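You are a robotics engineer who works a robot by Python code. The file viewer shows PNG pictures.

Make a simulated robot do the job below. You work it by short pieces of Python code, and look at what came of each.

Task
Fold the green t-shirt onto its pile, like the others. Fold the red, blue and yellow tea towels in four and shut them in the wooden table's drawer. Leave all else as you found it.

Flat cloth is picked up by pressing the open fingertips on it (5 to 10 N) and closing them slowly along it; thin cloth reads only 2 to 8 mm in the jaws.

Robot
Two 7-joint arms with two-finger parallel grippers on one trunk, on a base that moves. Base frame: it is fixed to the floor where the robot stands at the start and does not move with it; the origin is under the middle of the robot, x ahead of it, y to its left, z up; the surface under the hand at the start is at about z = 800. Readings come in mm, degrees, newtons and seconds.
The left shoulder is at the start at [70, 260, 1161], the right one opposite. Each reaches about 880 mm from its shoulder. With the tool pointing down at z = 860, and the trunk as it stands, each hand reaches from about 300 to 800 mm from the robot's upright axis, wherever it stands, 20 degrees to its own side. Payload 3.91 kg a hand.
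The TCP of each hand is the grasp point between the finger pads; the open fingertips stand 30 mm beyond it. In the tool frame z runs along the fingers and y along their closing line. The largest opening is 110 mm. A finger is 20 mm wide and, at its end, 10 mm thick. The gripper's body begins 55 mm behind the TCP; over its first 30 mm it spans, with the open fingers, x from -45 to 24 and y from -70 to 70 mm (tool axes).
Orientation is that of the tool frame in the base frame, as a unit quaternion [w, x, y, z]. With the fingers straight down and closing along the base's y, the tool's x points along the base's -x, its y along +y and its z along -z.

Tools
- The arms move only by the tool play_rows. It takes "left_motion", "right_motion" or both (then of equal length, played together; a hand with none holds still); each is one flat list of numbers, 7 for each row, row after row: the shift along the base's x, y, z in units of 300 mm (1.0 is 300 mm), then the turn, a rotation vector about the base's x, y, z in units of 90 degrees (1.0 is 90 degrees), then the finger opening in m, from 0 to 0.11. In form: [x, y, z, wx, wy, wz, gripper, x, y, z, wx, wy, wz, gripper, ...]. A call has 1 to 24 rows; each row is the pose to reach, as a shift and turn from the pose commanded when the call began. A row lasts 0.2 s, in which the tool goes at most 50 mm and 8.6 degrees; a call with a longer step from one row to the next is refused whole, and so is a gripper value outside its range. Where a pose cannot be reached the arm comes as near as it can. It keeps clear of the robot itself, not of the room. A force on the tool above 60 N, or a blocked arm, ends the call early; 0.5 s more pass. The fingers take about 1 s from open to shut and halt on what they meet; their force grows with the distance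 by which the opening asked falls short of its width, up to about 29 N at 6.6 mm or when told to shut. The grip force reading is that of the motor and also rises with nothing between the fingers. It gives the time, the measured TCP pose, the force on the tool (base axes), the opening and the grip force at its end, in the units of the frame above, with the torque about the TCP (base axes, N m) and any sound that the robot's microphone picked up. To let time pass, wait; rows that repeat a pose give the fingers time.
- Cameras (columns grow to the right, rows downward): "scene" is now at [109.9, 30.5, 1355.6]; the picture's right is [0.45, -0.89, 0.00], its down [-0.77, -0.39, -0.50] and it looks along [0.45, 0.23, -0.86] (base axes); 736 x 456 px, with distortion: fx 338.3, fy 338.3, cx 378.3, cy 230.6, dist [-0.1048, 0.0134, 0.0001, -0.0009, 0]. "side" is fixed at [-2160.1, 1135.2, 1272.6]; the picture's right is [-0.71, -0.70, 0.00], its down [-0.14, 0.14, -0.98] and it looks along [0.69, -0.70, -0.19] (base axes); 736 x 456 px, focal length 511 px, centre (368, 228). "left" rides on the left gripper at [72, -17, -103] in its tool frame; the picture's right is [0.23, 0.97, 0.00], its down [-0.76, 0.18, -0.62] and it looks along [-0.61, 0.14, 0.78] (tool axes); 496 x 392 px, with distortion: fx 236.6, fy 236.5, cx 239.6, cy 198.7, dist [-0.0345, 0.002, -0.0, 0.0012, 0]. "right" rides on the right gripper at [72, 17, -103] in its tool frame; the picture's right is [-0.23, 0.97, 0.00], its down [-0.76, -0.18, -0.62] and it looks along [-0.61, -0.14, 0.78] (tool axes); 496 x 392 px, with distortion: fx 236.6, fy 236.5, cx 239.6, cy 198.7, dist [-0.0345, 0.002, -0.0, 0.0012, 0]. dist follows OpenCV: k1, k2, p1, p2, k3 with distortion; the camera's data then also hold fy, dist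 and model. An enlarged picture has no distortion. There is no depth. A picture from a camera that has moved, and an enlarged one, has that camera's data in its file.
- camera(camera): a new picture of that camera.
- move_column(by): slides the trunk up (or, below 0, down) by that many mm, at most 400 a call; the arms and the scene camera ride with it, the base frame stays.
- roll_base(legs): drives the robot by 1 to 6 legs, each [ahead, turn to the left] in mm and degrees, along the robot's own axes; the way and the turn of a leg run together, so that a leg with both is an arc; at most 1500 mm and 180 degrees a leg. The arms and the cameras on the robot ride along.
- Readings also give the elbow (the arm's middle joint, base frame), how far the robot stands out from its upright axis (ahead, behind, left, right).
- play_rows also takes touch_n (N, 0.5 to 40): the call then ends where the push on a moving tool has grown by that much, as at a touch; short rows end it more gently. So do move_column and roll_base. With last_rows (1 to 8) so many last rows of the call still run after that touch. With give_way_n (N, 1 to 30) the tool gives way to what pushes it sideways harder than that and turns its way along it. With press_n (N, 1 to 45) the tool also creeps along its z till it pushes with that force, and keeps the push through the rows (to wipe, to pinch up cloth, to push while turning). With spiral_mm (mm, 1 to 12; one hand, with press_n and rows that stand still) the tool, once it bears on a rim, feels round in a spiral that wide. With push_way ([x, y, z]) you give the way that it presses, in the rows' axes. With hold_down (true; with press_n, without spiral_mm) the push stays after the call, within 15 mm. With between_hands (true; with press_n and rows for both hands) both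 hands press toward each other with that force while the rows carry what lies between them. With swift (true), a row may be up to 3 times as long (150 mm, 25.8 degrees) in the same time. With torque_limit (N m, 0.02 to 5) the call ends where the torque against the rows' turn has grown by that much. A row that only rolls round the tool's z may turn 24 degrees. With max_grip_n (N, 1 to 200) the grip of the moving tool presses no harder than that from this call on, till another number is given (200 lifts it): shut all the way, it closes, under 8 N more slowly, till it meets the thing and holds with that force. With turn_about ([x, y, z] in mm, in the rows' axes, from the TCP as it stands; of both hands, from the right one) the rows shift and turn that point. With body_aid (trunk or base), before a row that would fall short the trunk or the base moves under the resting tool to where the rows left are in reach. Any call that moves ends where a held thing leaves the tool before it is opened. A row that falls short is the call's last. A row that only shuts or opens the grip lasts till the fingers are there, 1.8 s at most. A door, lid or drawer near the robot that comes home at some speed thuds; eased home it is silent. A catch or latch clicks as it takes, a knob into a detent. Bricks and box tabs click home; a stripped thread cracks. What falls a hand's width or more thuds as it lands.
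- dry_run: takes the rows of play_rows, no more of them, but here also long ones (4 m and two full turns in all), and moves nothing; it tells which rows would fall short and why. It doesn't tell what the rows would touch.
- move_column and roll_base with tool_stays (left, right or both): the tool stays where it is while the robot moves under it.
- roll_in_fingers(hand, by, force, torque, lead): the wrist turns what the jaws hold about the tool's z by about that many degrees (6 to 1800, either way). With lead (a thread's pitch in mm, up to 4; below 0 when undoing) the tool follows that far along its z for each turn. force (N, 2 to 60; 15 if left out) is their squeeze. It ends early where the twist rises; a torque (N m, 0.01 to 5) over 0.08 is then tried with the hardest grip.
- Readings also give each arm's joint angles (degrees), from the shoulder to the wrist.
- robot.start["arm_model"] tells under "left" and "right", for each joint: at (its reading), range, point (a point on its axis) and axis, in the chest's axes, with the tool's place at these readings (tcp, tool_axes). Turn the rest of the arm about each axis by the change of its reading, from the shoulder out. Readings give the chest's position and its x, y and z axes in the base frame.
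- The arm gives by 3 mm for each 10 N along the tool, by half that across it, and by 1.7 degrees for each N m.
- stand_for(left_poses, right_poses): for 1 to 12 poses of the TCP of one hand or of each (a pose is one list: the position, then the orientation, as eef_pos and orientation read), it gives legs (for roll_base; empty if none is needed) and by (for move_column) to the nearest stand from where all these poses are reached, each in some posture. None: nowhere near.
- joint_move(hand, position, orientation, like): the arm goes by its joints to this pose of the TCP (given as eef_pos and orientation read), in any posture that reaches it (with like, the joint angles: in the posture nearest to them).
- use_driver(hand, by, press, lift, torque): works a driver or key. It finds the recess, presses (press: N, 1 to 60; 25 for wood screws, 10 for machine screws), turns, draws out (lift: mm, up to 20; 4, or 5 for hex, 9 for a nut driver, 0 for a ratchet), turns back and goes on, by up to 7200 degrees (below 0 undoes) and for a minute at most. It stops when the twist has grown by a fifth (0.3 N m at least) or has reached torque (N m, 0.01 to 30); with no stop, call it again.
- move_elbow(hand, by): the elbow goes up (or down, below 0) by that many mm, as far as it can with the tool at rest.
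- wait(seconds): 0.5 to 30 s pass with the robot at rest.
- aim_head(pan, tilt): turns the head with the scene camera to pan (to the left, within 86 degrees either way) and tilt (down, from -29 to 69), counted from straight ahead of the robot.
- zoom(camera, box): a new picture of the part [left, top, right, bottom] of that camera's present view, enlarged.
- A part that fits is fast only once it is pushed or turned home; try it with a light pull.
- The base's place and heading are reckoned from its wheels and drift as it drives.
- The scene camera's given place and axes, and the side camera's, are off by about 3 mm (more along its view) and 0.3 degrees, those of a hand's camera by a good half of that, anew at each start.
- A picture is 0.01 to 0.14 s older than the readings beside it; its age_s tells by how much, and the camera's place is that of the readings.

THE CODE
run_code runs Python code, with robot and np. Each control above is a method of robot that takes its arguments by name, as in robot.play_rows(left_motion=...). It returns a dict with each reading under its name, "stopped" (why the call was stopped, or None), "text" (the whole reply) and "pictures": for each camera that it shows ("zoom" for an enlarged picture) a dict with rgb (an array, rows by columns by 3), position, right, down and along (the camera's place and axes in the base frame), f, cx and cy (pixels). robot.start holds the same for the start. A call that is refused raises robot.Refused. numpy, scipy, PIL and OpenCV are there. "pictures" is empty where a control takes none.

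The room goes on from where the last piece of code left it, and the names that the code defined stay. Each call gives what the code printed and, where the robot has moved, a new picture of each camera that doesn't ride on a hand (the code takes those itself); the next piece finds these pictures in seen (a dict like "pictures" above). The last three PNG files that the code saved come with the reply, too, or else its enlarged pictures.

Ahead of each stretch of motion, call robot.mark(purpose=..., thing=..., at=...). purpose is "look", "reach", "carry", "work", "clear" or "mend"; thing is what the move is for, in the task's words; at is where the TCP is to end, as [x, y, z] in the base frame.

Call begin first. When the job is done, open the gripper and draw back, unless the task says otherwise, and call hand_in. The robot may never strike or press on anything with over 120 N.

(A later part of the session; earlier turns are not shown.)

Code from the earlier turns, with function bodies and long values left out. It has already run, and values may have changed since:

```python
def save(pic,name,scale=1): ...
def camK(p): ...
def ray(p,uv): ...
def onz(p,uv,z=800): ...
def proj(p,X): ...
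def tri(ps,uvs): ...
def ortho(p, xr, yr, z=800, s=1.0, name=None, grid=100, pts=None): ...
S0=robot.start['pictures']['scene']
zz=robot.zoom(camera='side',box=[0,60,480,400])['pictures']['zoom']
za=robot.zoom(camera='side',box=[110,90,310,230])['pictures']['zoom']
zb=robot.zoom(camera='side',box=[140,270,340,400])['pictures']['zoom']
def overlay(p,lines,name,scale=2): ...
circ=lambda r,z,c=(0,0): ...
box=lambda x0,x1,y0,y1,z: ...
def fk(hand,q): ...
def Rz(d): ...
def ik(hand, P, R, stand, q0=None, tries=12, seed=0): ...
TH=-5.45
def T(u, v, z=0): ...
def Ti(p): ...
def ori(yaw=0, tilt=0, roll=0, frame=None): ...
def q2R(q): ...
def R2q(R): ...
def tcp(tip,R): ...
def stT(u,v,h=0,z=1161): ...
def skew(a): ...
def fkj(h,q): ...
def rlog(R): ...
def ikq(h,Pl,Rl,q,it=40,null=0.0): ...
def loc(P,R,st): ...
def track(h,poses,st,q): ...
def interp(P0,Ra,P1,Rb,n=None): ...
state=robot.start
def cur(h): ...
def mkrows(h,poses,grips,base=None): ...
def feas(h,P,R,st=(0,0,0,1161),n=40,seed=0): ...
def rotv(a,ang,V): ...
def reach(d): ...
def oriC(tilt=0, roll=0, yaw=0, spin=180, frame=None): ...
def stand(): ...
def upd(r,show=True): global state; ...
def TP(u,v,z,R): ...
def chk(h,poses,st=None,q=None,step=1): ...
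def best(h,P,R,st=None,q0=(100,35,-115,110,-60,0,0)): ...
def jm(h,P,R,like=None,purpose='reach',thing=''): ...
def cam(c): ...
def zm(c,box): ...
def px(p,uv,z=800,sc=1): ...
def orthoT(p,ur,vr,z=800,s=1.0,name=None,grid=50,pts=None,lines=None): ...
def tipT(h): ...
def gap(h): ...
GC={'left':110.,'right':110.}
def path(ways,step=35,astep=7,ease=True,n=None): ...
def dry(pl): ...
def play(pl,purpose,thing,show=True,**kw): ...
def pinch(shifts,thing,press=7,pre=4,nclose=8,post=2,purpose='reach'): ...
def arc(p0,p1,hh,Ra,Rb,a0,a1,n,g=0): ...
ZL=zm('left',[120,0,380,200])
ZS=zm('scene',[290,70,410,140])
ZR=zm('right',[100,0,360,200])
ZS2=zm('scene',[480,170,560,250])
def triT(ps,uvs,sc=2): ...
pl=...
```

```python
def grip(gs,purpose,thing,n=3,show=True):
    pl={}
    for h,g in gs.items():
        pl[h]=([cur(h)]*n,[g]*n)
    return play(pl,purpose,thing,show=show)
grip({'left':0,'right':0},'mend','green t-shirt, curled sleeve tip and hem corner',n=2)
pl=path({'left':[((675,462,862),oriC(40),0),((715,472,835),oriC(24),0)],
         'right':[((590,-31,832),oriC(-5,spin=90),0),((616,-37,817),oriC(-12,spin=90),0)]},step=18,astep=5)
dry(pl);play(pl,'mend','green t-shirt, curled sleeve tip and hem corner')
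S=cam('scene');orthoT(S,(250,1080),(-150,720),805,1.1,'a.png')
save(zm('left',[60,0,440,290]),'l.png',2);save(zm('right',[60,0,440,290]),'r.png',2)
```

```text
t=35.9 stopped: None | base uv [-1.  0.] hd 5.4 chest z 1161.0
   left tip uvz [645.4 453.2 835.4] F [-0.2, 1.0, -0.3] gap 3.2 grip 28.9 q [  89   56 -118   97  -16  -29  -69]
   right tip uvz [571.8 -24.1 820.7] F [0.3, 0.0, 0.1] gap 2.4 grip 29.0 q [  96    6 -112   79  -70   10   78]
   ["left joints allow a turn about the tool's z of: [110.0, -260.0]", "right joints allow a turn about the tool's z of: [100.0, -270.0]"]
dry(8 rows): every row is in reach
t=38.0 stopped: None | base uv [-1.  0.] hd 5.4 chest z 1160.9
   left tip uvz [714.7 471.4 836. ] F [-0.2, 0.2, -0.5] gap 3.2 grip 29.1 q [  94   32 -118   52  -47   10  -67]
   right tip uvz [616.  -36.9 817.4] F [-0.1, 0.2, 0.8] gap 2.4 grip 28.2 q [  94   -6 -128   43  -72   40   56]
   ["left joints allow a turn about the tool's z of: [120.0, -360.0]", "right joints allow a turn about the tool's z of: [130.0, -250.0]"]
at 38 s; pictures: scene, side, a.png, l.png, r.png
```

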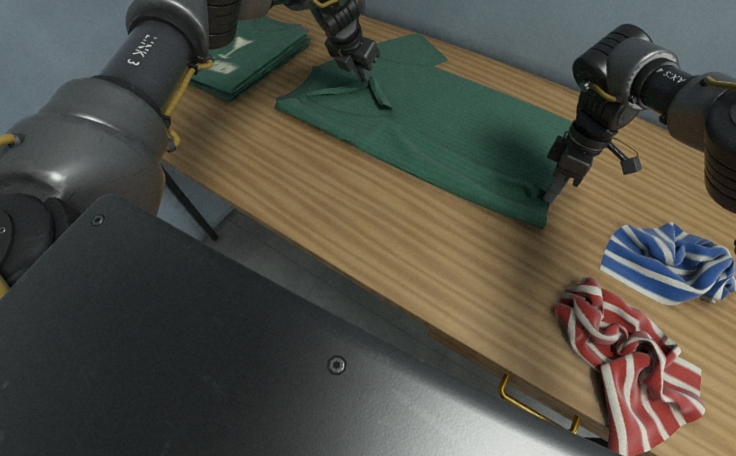

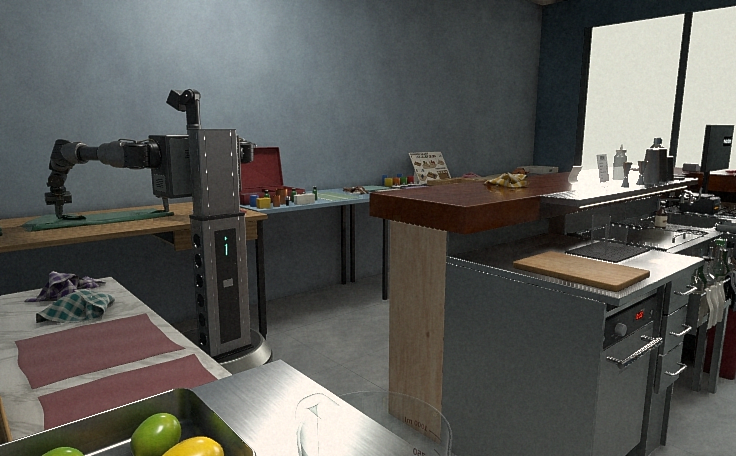

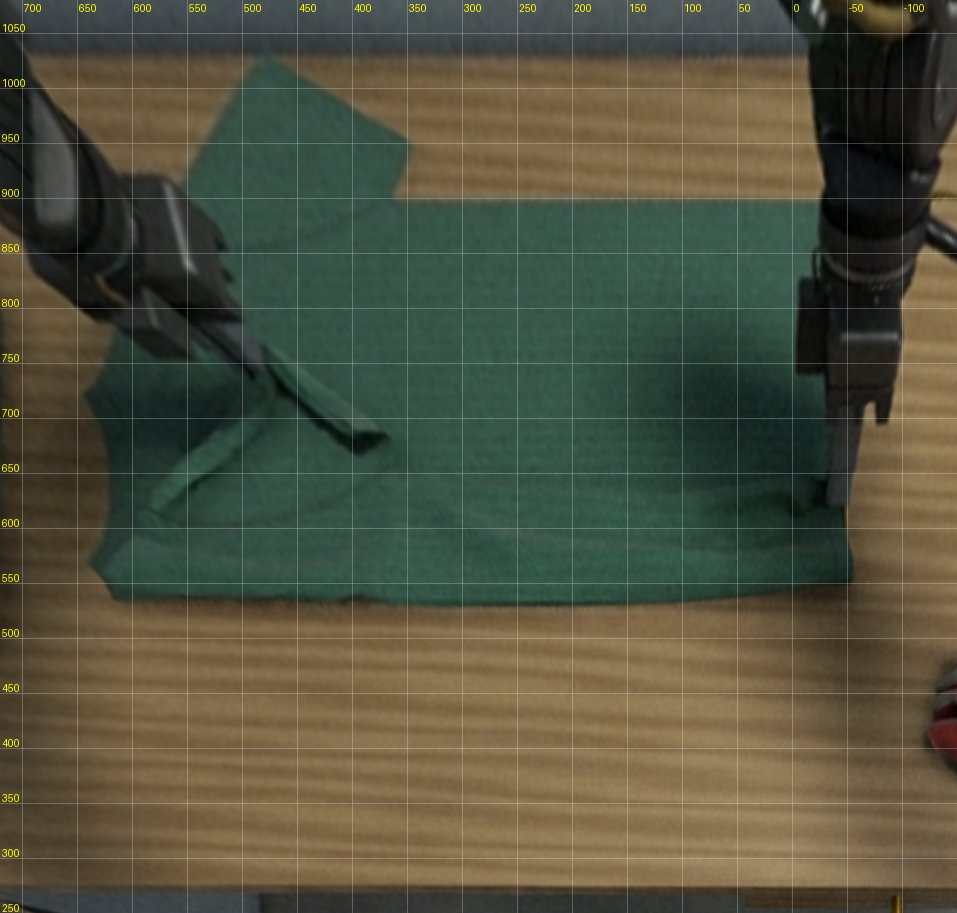

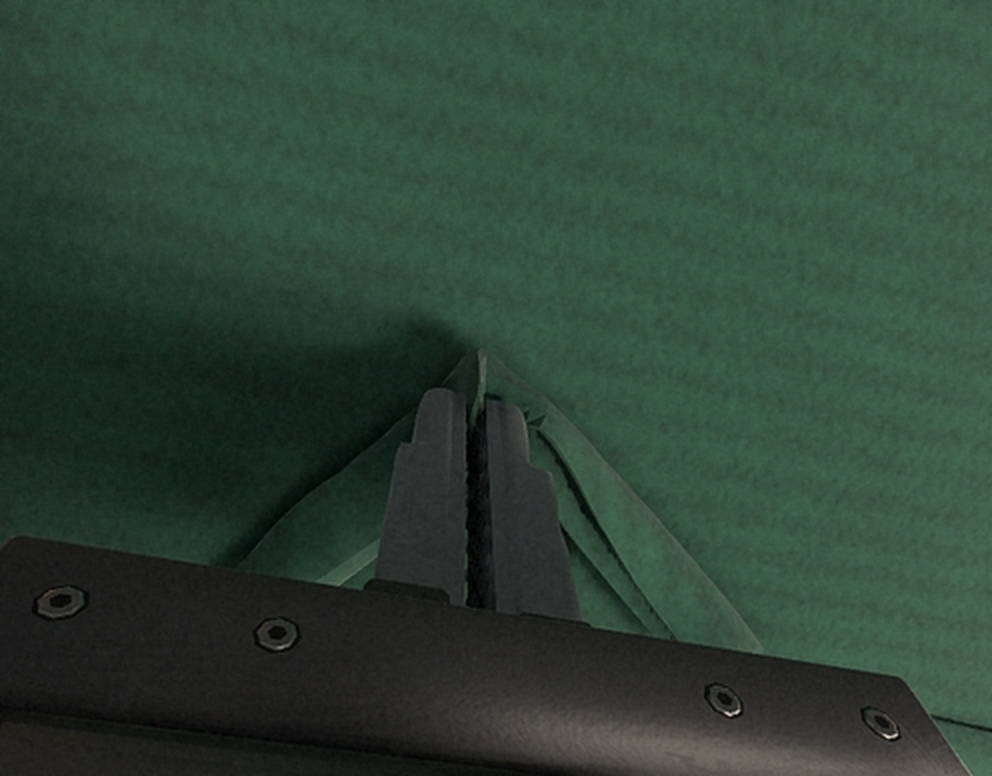

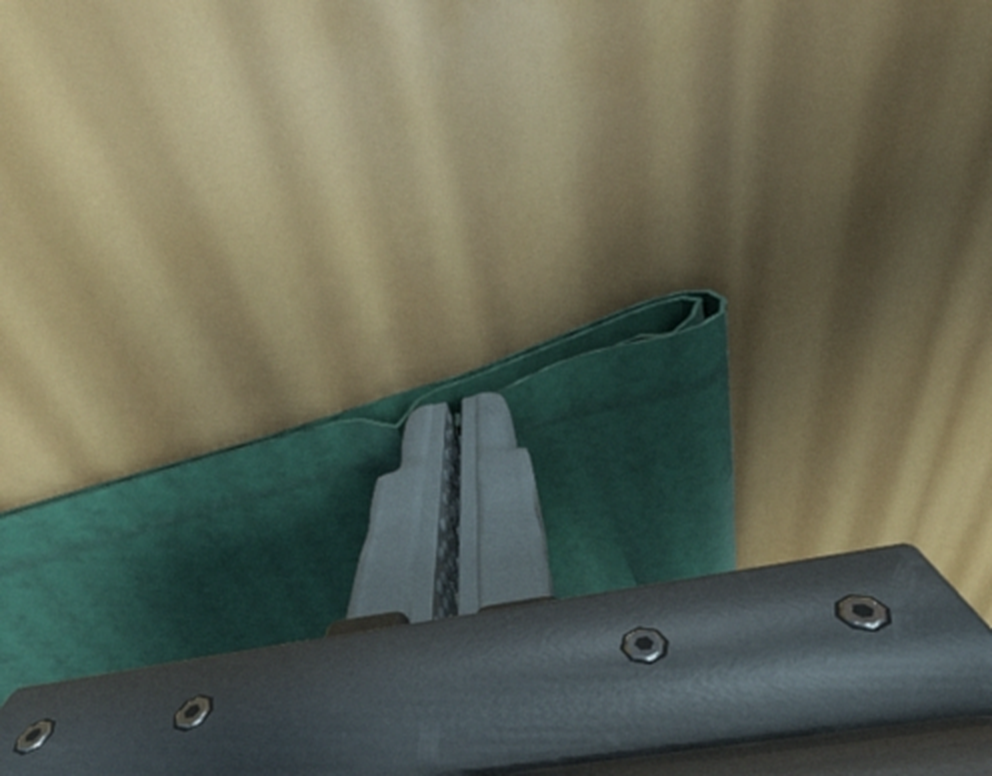

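```python
pl=path({'left':[((712,472,822),oriC(22),0)],'right':[((588,-35,817),oriC(-18,spin=90),0)]},step=10,n=4)
play(pl,'mend','green t-shirt, near side fold')
S=cam('scene');orthoT(S,(250,1080),(-150,720),805,1.1,'a.png')
save(zm('right',[60,0,440,290]),'r.png',2)
```

```text
t=39.6 stopped: None | base uv [-1.  0.] hd 5.4 chest z 1160.0
   left tip uvz [713.  472.1 821.5] F [0.0, 0.3, 0.5] gap 3.2 grip 28.8 q [  92   29 -120   47  -48   13  -68]
   right tip uvz [588.1 -35.4 816.4] F [0.3, 0.3, 0.7] gap 2.4 grip 28.8 q [  95   -7 -132   44  -72   48   57]
   ["left joints allow a turn about the tool's z of: [120.0, -360.0]", "right joints allow a turn about the tool's z of: [120.0, -250.0]"]
at 40 s; pictures: scene, side, a.png, r.png
```

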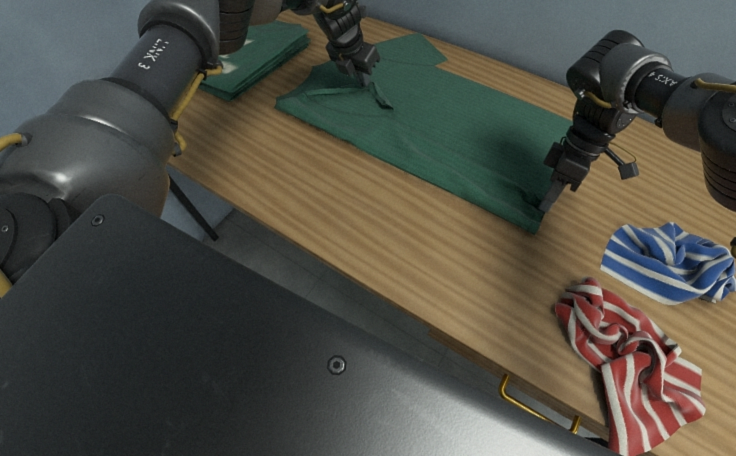

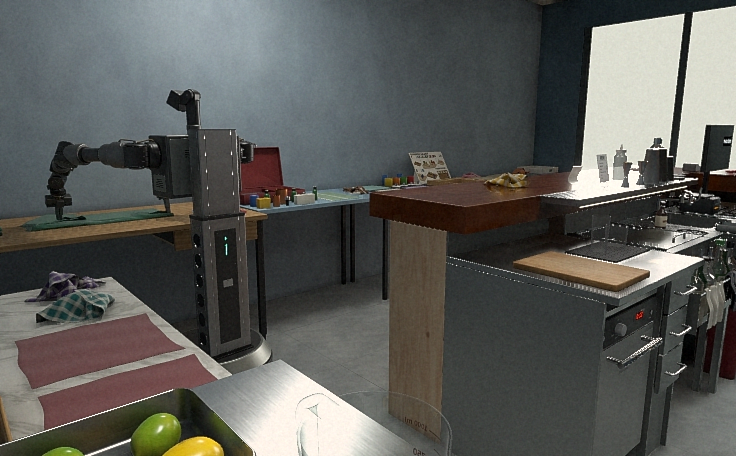

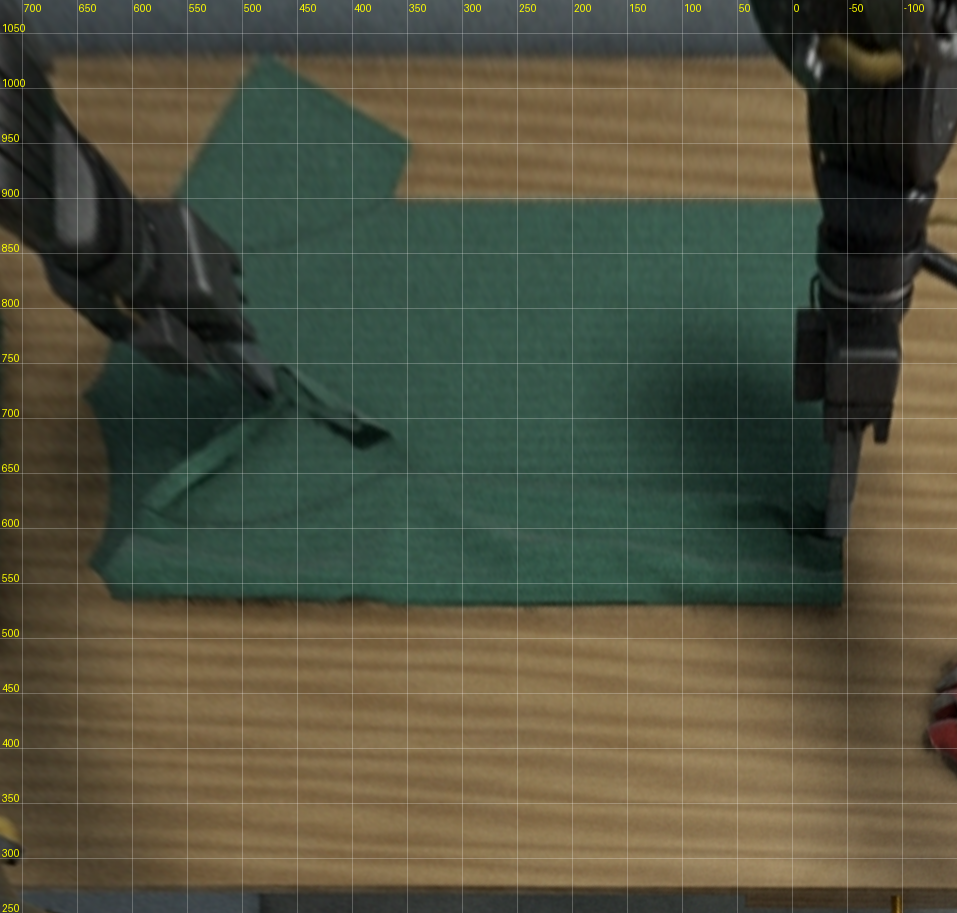

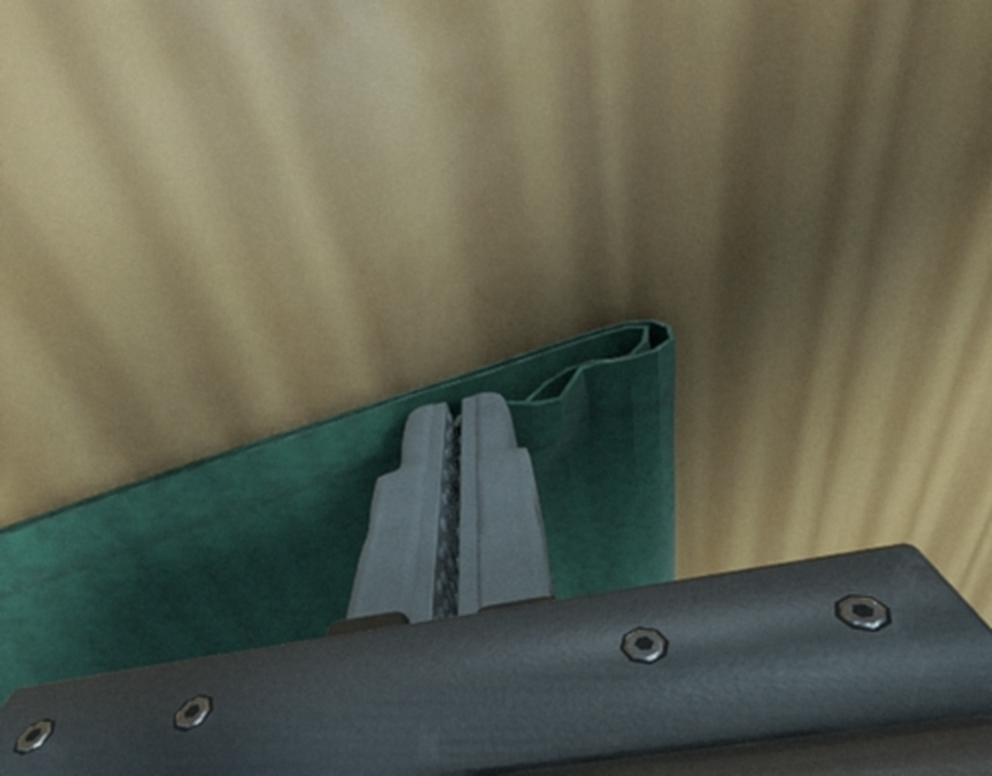

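```python
def bq(h,u,v,z,R,st):
    e,q=best(h,*TP(u,v,z,R),st=st);return round(e,1),np.round(q).astype(int).tolist()
for st in [(255,510,0),(255,460,0),(255,420,0),(255,510,-5)]:
    s=stT(*st);print(st)
    for t in (25,35): print('  L',t,bq('left',1015,478,802,oriC(t),s))
    print('  R',bq('right',886,-35,802,oriC(0,spin=90),s),bq('right',886,-35,880,oriC(0,spin=90),s))
    s=stT(110,*st[1:])
    print('  ends',bq('left',620,478,830,oriC(55),s),bq('right',730,-35,820,oriC(45,spin=90),s))
    print('  half start',bq('left',768,605,805,oriC(0),s),bq('right',558,605,805,oriC(0),s))
```

```text
(255, 510, 0)
  L 25 (np.float64(18.7), [90, -20, -144, 33, -39, 18, -16])
  L 35 (np.float64(0.2), [80, -17, -101, 25, -52, -20, -51])
  R (np.float64(0.3), [90, 30, -135, 27, -65, 39, 5]) (np.float64(0.3), [99, 31, -137, 31, -73, 40, 3])
  ends (np.float64(26.7), [97, -20, -128, 108, -81, -46, 46]) (np.float64(0.0), [72, 73, -94, 92, -24, -17, 9])
  half start (np.float64(0.1), [92, -5, -122, 40, -69, 25, -40]) (np.float64(0.1), [95, -16, -112, 81, -68, 9, 8])
(255, 460, 0)
  L 25 (np.float64(0.2), [85, -19, -135, 20, -50, 18, -33])
  L 35 (np.float64(0.0), [82, -6, -101, 42, -53, -24, -46])
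  R (np.float64(0.1), [90, 34, -118, 39, -72, 21, 9]) (np.float64(0.1), [101, 35, -123, 45, -77, 25, 11])
  ends (np.float64(20.0), [100, -20, -134, 115, -81, -47, 56]) (np.float64(0.0), [72, 71, -94, 99, -26, -25, 13])
  half start (np.float64(0.1), [92, 3, -119, 47, -70, 21, -42]) (np.float64(10.3), [85, -20, -97, 68, -81, -2, -1])
(255, 420, 0)
  L 25 (np.float64(0.1), [85, -8, -107, 29, -58, -5, -49])
  L 35 (np.float64(0.0), [83, 1, -101, 51, -53, -25, -44])
  R (np.float64(0.0), [91, 34, -115, 49, -72, 17, 17]) (np.float64(0.1), [102, 35, -121, 54, -76, 22, 19])
  ends (np.float64(15.9), [102, -20, -140, 120, -81, -50, 63]) (np.float64(0.0), [72, 68, -93, 103, -28, -31, 17])
  half start (np.float64(0.1), [93, 8, -118, 51, -70, 19, -44]) (np.float64(33.8), [81, -20, -91, 67, -81, -9, -4])
(255, 510, -5)
  L 25 (np.float64(0.2), [85, -18, -132, 20, -53, 15, -32])
  L 35 (np.float64(0.0), [82, -6, -101, 42, -55, -25, -41])
  R (np.float64(9.3), [91, 23, -144, 28, -56, 46, 15]) (np.float64(9.6), [94, 19, -144, 17, -72, 52, 0])
  ends (np.float64(27.0), [100, -20, -132, 112, -81, -43, 56]) (np.float64(0.0), [73, 65, -92, 88, -27, -17, 8])
  half start (np.float64(0.1), [93, 6, -117, 54, -69, 18, -34]) (np.float64(3.2), [87, -20, -99, 71, -81, -1, -3])
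at 40 s; pictures: none, as the robot has not moved
```

```python
pl=path({'left':[((713,472,823),oriC(22),24),((720,472,850),oriC(24),28),((690,400,930),oriC(28),28),((600,90,960),oriC(30),28)],
         'right':[((600,-35,816),oriC(-14,spin=90),26),((632,-37,818),oriC(-4,spin=90),30),((630,-120,930),oriC(0,spin=90),32),((590,-400,950),oriC(0,spin=90),32)]},step=40)
# slow first part (release), quick rest
pl1=path({'left':[((713,472,823),oriC(22),24),((720,472,850),oriC(24),28)],'right':[((600,-35,816),oriC(-14,spin=90),26),((632,-37,818),oriC(-4,spin=90),30)]},step=12)
dry(pl1);play(pl1,'clear','green t-shirt',show=False)
pl=path({'left':[((690,420,930),oriC(28),28),((600,90,960),oriC(30),28)],'right':[((630,-80,920),oriC(0,spin=90),32),((590,-400,950),oriC(0,spin=90),32)]},step=42)
dry(pl);play(pl,'clear','green t-shirt')
S=cam('scene');orthoT(S,(250,1080),(-150,720),805,1.1,'a.png');save(zm('side',[0,180,200,260]),'c.png',2)
```

```text
dry(6 rows): every row is in reach
dry(14 rows): every row is in reach
t=46.2 stopped: None | base uv [-1.  0.] hd 5.4 chest z 1162.3
   left tip uvz [600.4  90.2 960.2] F [0.3, 0.5, -0.2] gap 28.0 grip 0.0 q [ 111    5 -110   98  -68  -11   -3]
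   right tip uvz [ 589.6 -400.7  950.6] F [0.0, 0.7, 0.2] gap 30.4 grip 0.1 q [ 120   47 -129   86  -75   22   40]
   ["left joints allow a turn about the tool's z of: [180.0, -180.0]", "right joints allow a turn about the tool's z of: [130.0, -210.0]"]
at 46 s; pictures: scene, side, a.png, c.png
```

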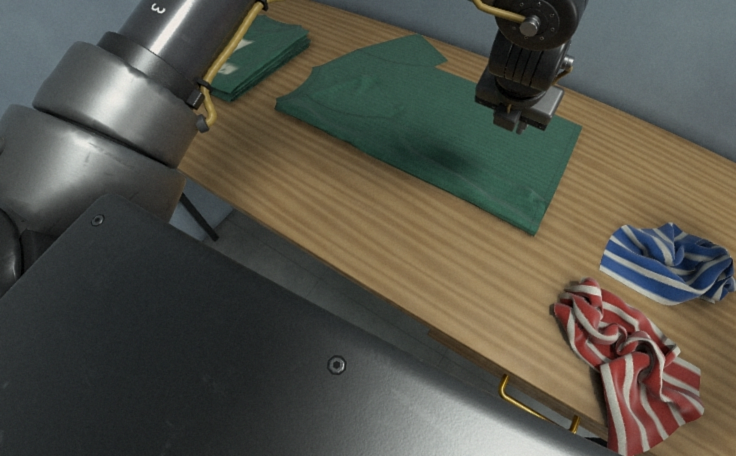

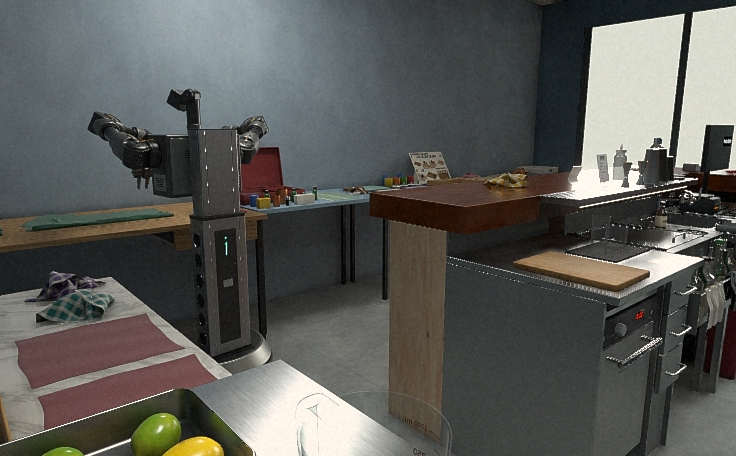

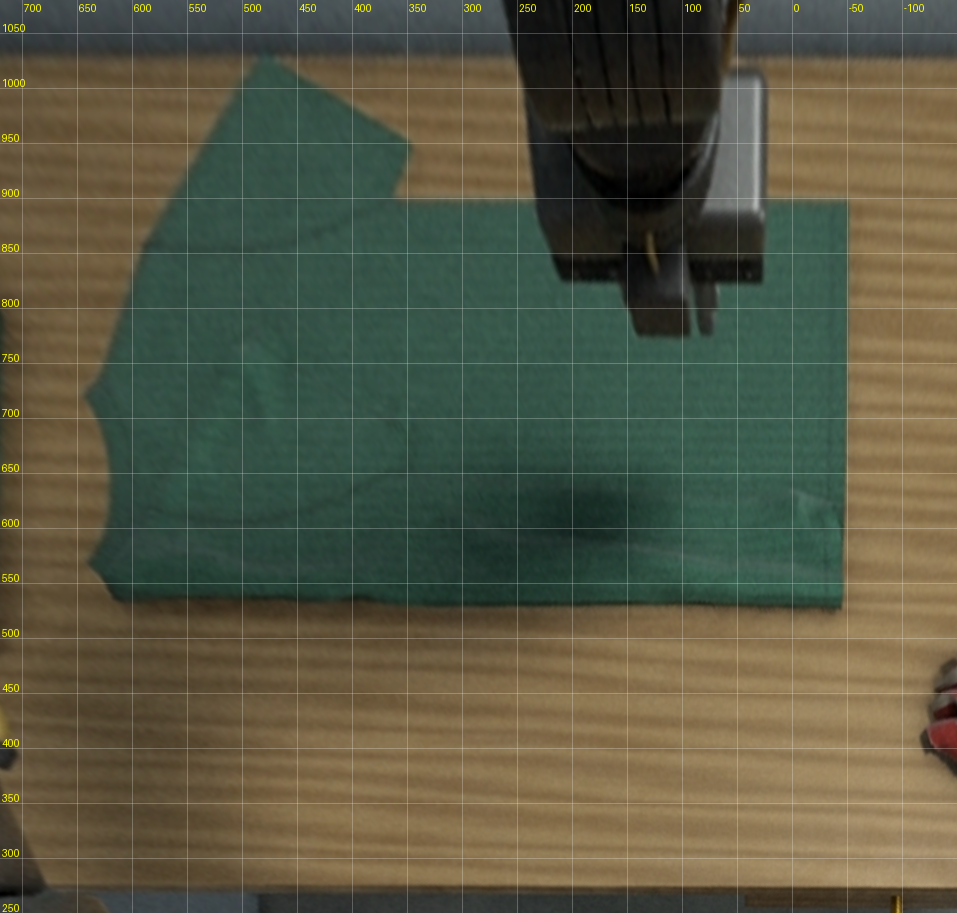

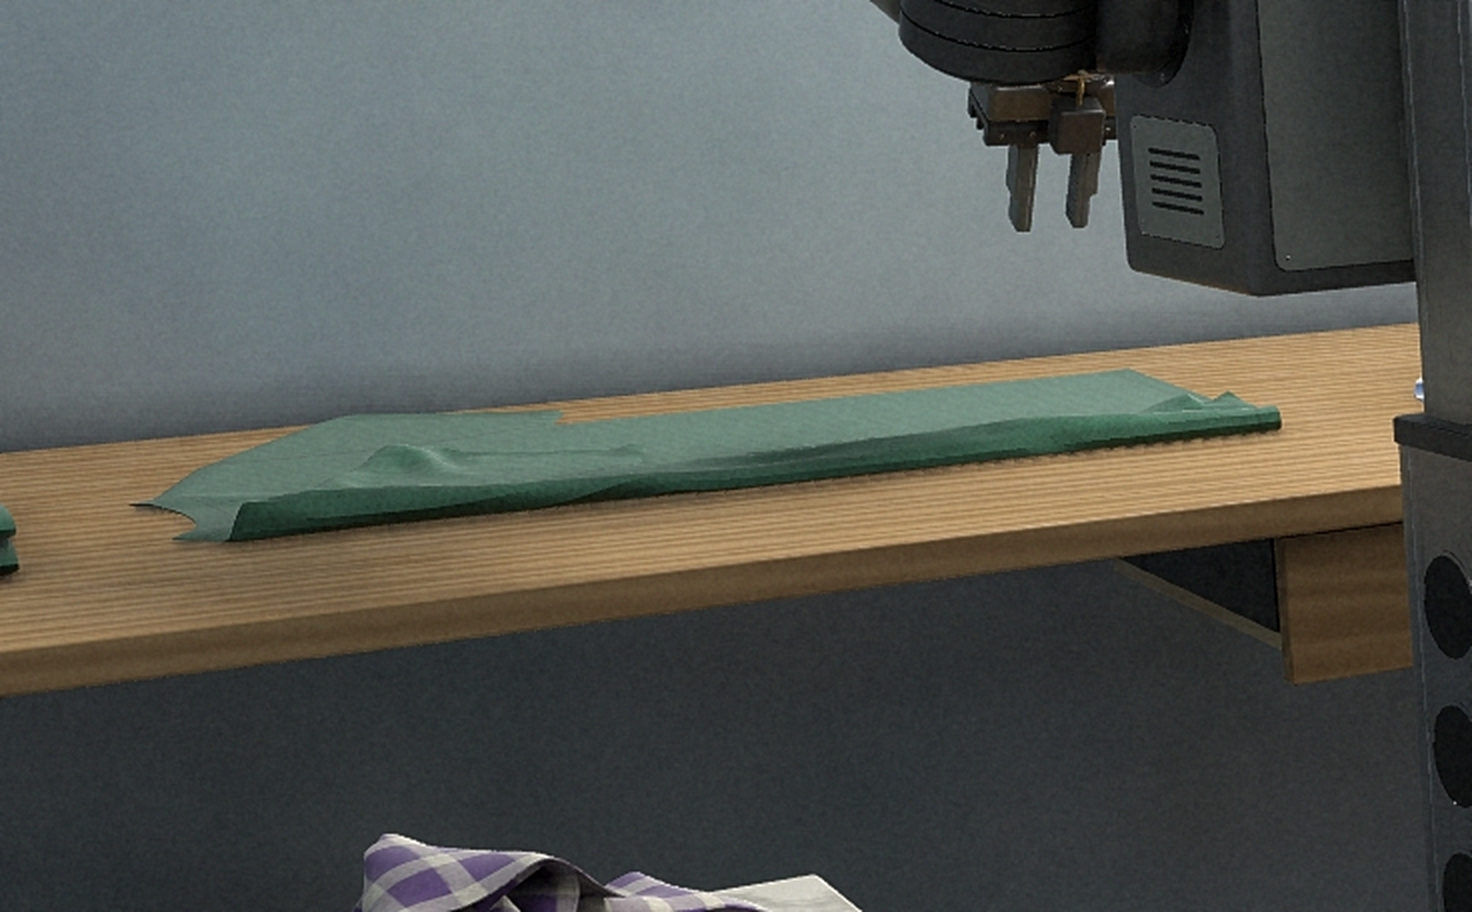

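```python
def simlegs(legs,p=None):
    if p is None:
        x,y,hd=state['robot x, y, heading'];p=(*Ti([x,y,0])[:2],hd-TH)
    u,v,h=p;tr=[(u,v,h)]
    for d,a in legs:
        n=30
        for i in range(n):
            hm=np.radians(h+a/n/2);u+=d/n*np.cos(hm);v+=d/n*np.sin(hm);h+=a/n;tr.append((u,v,h))
    return np.array(tr)
def clearance(legs):
    tr=simlegs(legs);st=stand();Rb=Rz(-st[2])
    pts={'col':[(-50,108),(-50,-108),(-170,108),(-170,-108)]}
    arm=[]
    for h in ('left','right'):
        for p in (cur(h)[0],np.array(state[h+'_elbow'])): arm.append((Rb@(p-np.array([st[0],st[1],0])))[:2])
    def ext(P):
        o=np.array([(np.array([u,v])+Rz(h)[:2,:2]@np.array(p)) for u,v,h in tr for p in P]);return np.round(o.min(0)),np.round(o.max(0))
    print('end',np.round(tr[-1],1),'column',ext(pts['col']),'arms',ext(arm))
def roll(legs,purpose,thing,hand='right',**kw):
    tr=simlegs(legs);st=stand()
    P=cur(hand)[0]
    if 'tool_stays' not in kw: P=T(tr[-1,0],tr[-1,1])+Rz(tr[-1,2]+TH-st[2])@(P-np.array([st[0],st[1],0]))
    robot.mark(purpose=purpose,thing=thing,at=[float(a) for a in P])
    return upd(robot.roll_base(legs=[[float(a),float(b)] for a,b in legs],**kw))
def head(pan,tilt,thing):
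    robot.mark(purpose='look',thing=thing,at=[float(a) for a in cur('right')[0]])
    return upd(robot.aim_head(pan=pan,tilt=tilt),show=False)
legs=[[0,69.6],[392,0],[196,-75]]
clearance(legs)
```

```text
end [ 2.458e+02  4.895e+02 -1.000e-01] column (array([-202., -201.]), array([196., 598.])) arms (array([-146., -486.]), array([875., 960.]))
at 46 s; pictures: none, as the robot has not moved
```

```python
roll(legs,'reach','green t-shirt, far side')
head(-12,58,'green t-shirt')
S=cam('scene');orthoT(S,(250,1080),(-150,1150),802,1.1,'a.png')
```

```text
t=54.9 stopped: None | base uv [259. 494.] hd 1.7 chest z 1162.2
   left tip uvz [861.8 541.6 960.4] F [0.3, 0.5, -0.1] gap 28.0 grip 0.1 q [ 111    5 -109   98  -68  -11   -3]
   right tip uvz [817.1  52.3 950.2] F [0.1, 0.2, 0.4] gap 30.4 grip 0.1 q [ 120   47 -129   85  -76   22   40]
at 56 s; pictures: scene, side, a.png
```

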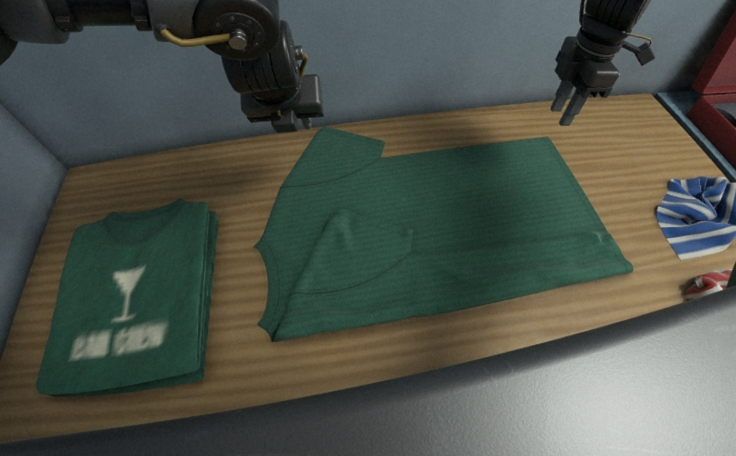

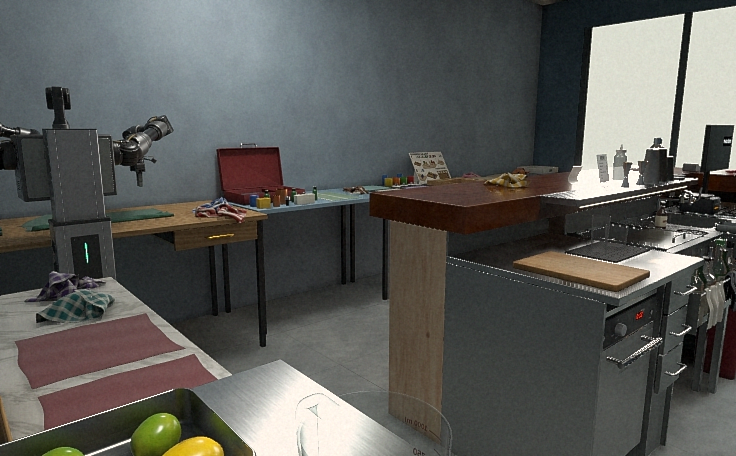

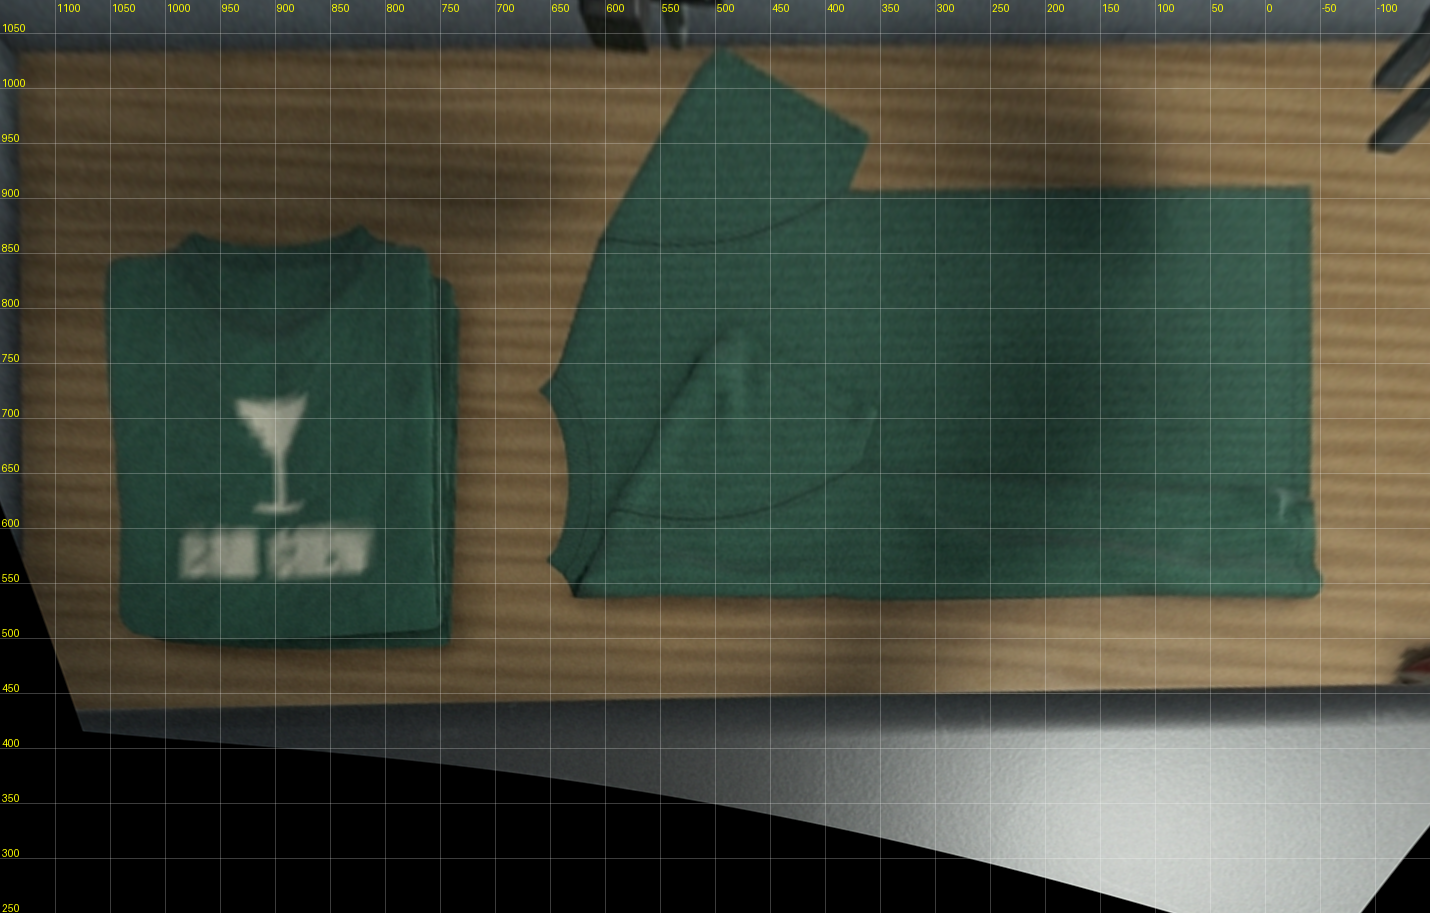

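```python
pl=path({'left':[((975,490,880),oriC(35),28),((1005,486,835),oriC(35),28)],'right':[((875,-20,880),oriC(0,spin=90),30),((885,-28,835),oriC(0,spin=90),30)]},step=28)
dry(pl);play(pl,'reach','green t-shirt, far sleeve and hem corner')
L1=cam('left');R1=cam('right');save(L1,'l.png',2);save(R1,'r.png',2)
```

```text
dry(10 rows): every row is in reach
t=58.9 stopped: None | base uv [259. 494.] hd 1.7 chest z 1163.2
   left tip uvz [1004.6  486.3  835.3] F [-0.1, 0.3, -0.1] gap 28.0 grip 0.0 q [  91  -13 -119   45  -52  -10  -28]
   right tip uvz [885.  -27.7 834.5] F [0.4, 0.2, 0.3] gap 30.4 grip 0.0 q [  98   38 -130   46  -67   29   14]
   ["left joints allow a turn about the tool's z of: [160.0, -340.0]", "right joints allow a turn about the tool's z of: [170.0, -190.0]"]
at 59 s; pictures: scene, side, l.png, r.png
```

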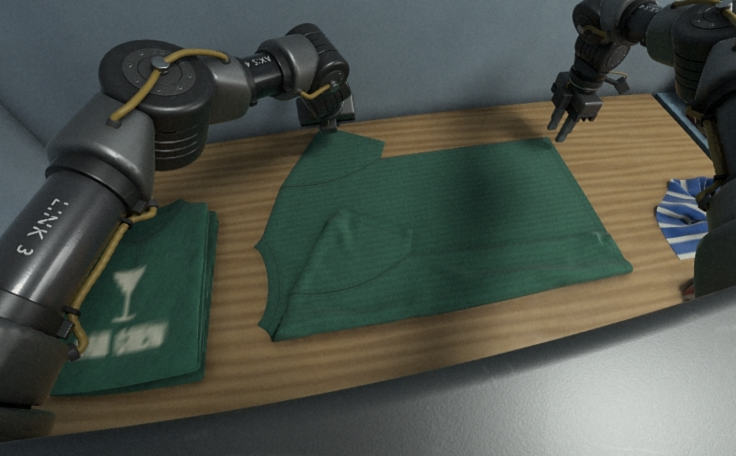

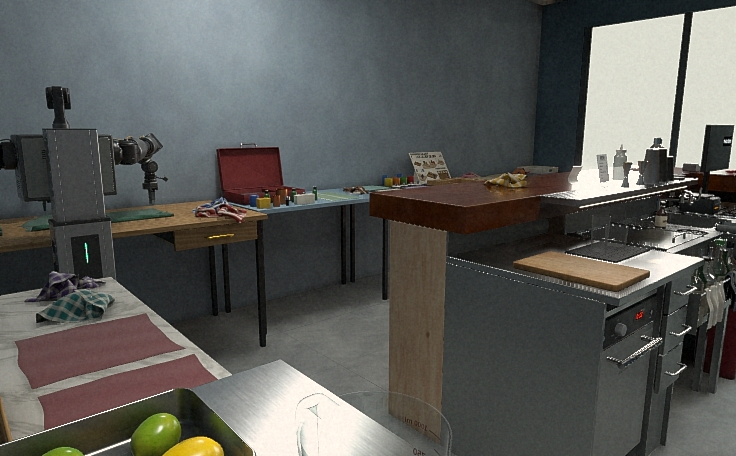

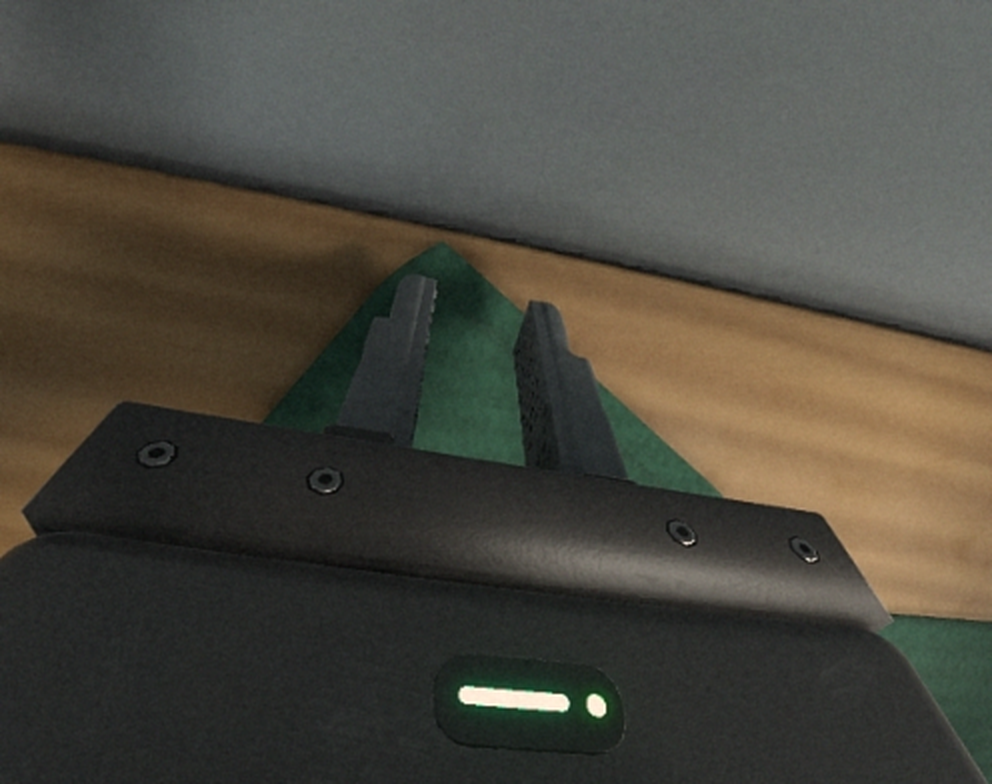

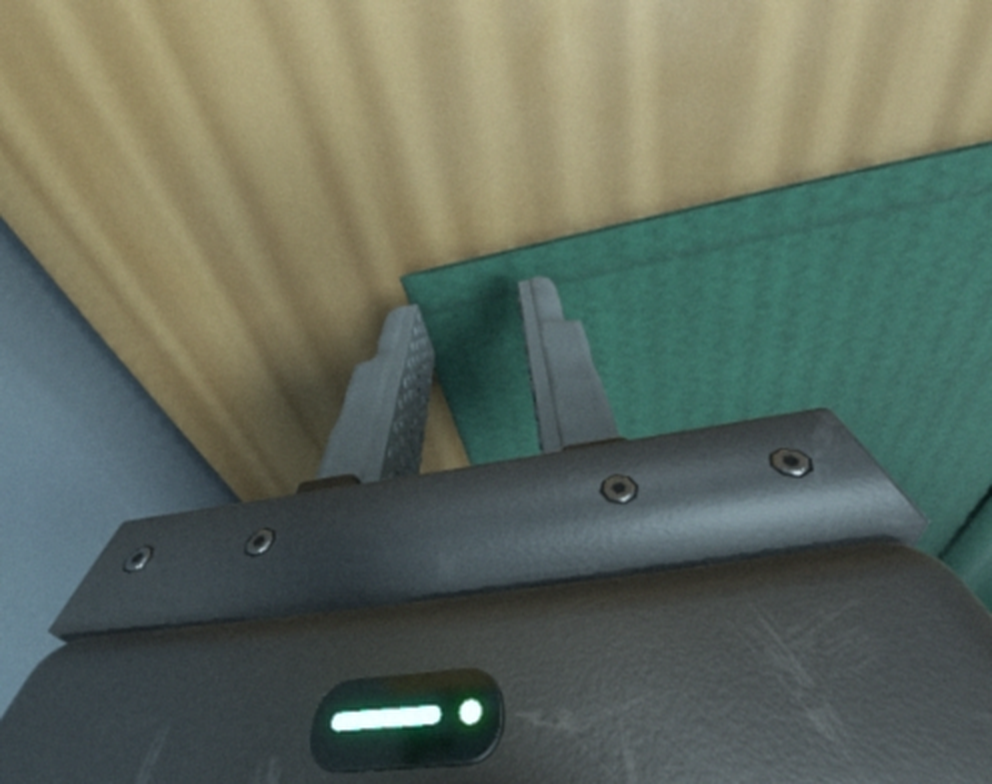

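```python
print(px(L1,[(442,242),(385,280),(265,422),(525,315),(720,495),(0,143),(990,352)],802,2))
print(px(R1,[(400,278),(990,143),(470,462)],802,2))
```

```text
[[1034.5  502.2  802. ]
 [1015.9  520.7  802. ]
 [ 954.9  555.2  802. ]
 [1013.8  465.   802. ]
 [ 955.5  365.2  802. ]
 [1036.2  660.5  802. ]
 [1043.5  239.3  802. ]]
[[914.2 -34.4 802. ]
 [714.  -36.6 802. ]
 [912.7  67.3 802. ]]
at 59 s; pictures: none, as the robot has not moved
```

```python
def pinch(shifts,thing,press=7,pre=4,nclose=6,post=2,purpose='reach',**kw):
    pl={}
    for h,sh in shifts.items():
        P,R=cur(h);g0=GC[h];ps=[(P,R)]*pre;g=[g0]*pre
        for s in np.linspace(0,1,nclose+1)[1:]: ps.append((P+T(sh[0]*s,sh[1]*s,0),R));g.append(g0*(1-s))
        ps+=[ps[-1]]*post;g+=[0]*post;pl[h]=(ps,g)
    return play(pl,purpose,thing,press_n=press,push_way=[0,0,-1],**kw)
pl=path({'left':[((1015,491,811),oriC(35),28)],'right':[((888,-23,806),oriC(0,spin=90),30)]},step=14,n=3)
play(pl,'reach','green t-shirt, far sleeve and hem corner',show=False)
r=pinch({'left':(0,-6),'right':(-12,0)},'green t-shirt, far sleeve and hem corner')
save(zm('left',[120,40,380,240]),'l.png',2);save(zm('right',[100,40,360,240]),'r.png',2)
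```

```text
t=62.9 stopped: None | base uv [259. 494.] hd 1.7 chest z 1161.9
   left tip uvz [1015.2  486.5  808.3] F [-1.1, 2.6, 8.9] gap 4.0 grip 3.3 q [  85  -16 -119   34  -50   -9  -35]
   right tip uvz [876.6 -22.2 803. ] F [2.0, -0.1, 6.7] gap 1.6 grip 29.2 q [  94   40 -125   48  -66   23   14]
   ["left joints allow a turn about the tool's z of: [160.0, -330.0]", "right joints allow a turn about the tool's z of: [170.0, -200.0]"]
at 63 s; pictures: scene, side, l.png, r.png
```

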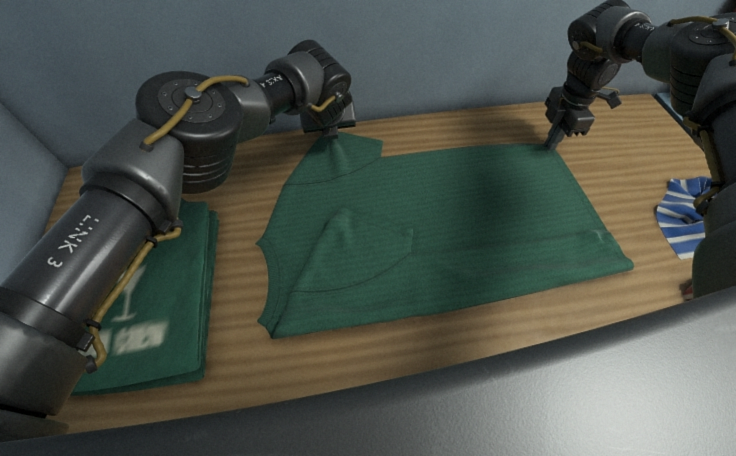

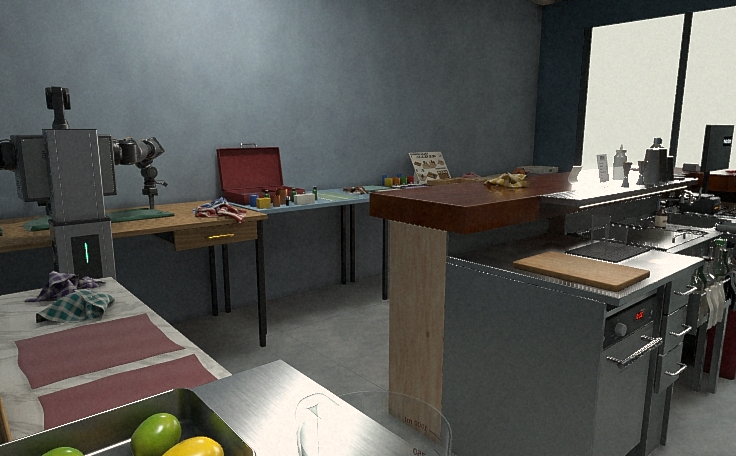

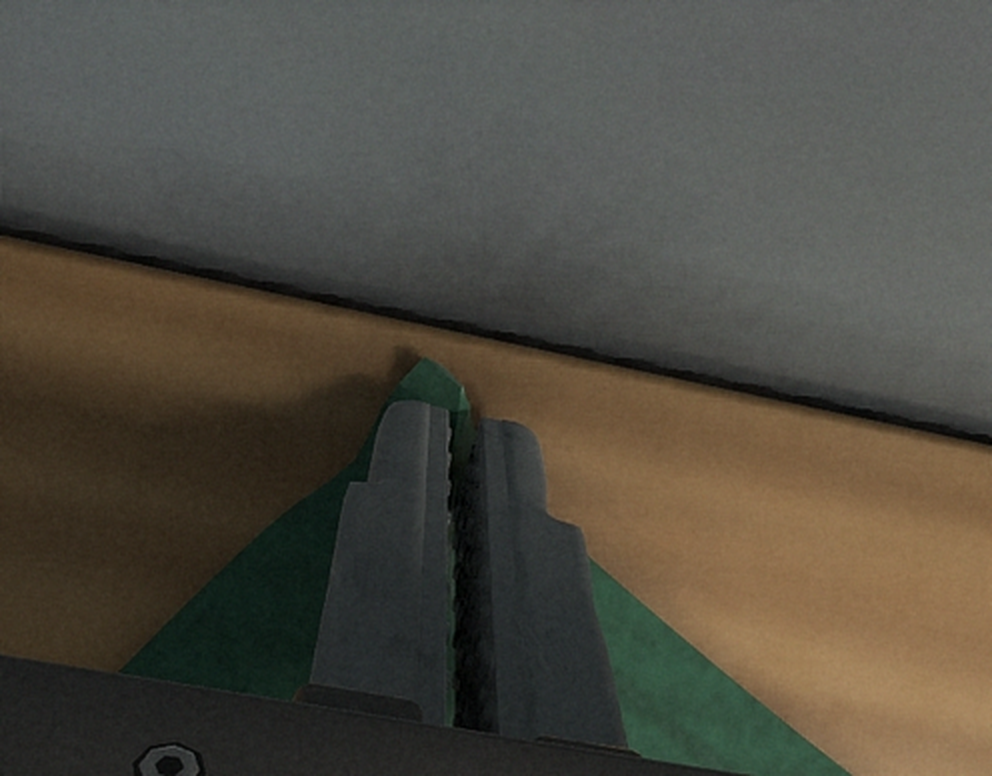

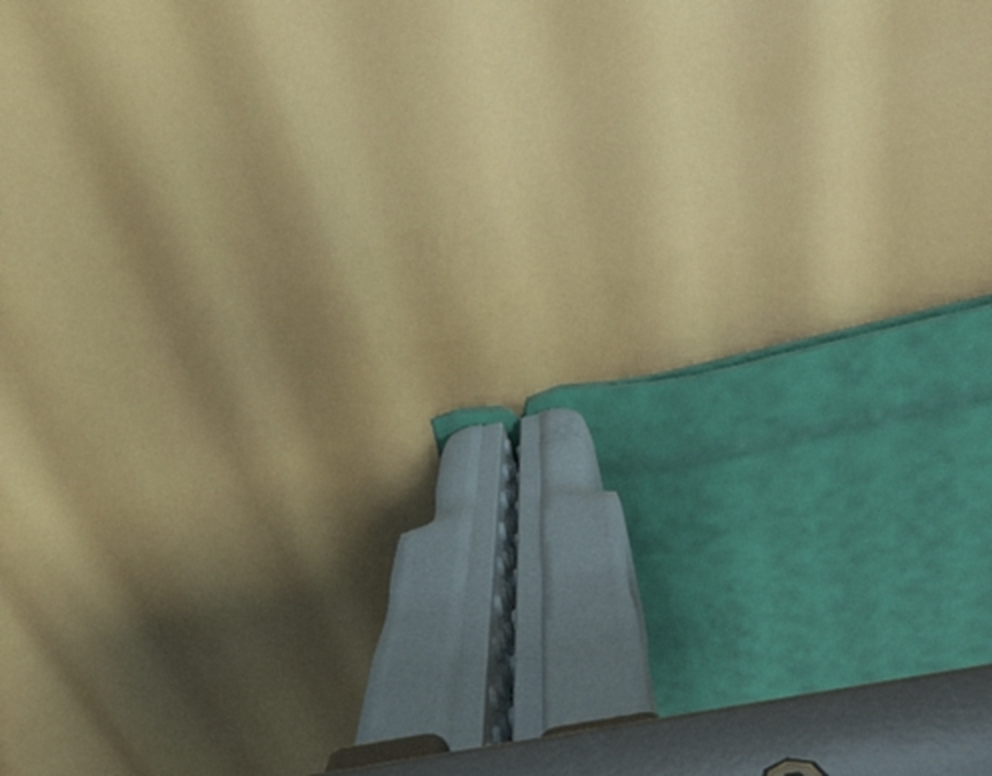

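```python
LA=((1015,488,808),(690,492,830),130,oriC(35),oriC(30));RA=((877,-22,803),(748,-22,815),50,oriC(0,spin=90),oriC(35,spin=90))
pl=path({'left':arc(*LA,0,170,8),'right':arc(*RA,0,170,8)},step=28)
t=dry(pl)
if 'every row' in t:
    play(pl,'work','green t-shirt, far side fold')
    S=cam('scene');orthoT(S,(400,1080),(-150,750),808,1.4,'a.png');save(zm('scene',[240,120,660,350]),'b.png',2)
```

```text
dry(18 rows): every row is in reach
t=67.0 stopped: None | base uv [259. 494.] hd 1.7 chest z 1162.0
   left tip uvz [696.1 490.2 847.8] F [0.4, 0.4, -0.4] gap 2.8 grip 28.8 q [ 109  -18 -120  119  -70  -23   45]
   right tip uvz [749.7 -22.7 819.7] F [0.2, 0.6, 0.3] gap 1.6 grip 29.5 q [  97   86 -118  114  -39  -22   21]
   ["left joints allow a turn about the tool's z of: [150.0, -130.0]", "right joints allow a turn about the tool's z of: [150.0, -190.0]"]
at 67 s; pictures: scene, side, a.png, b.png
```

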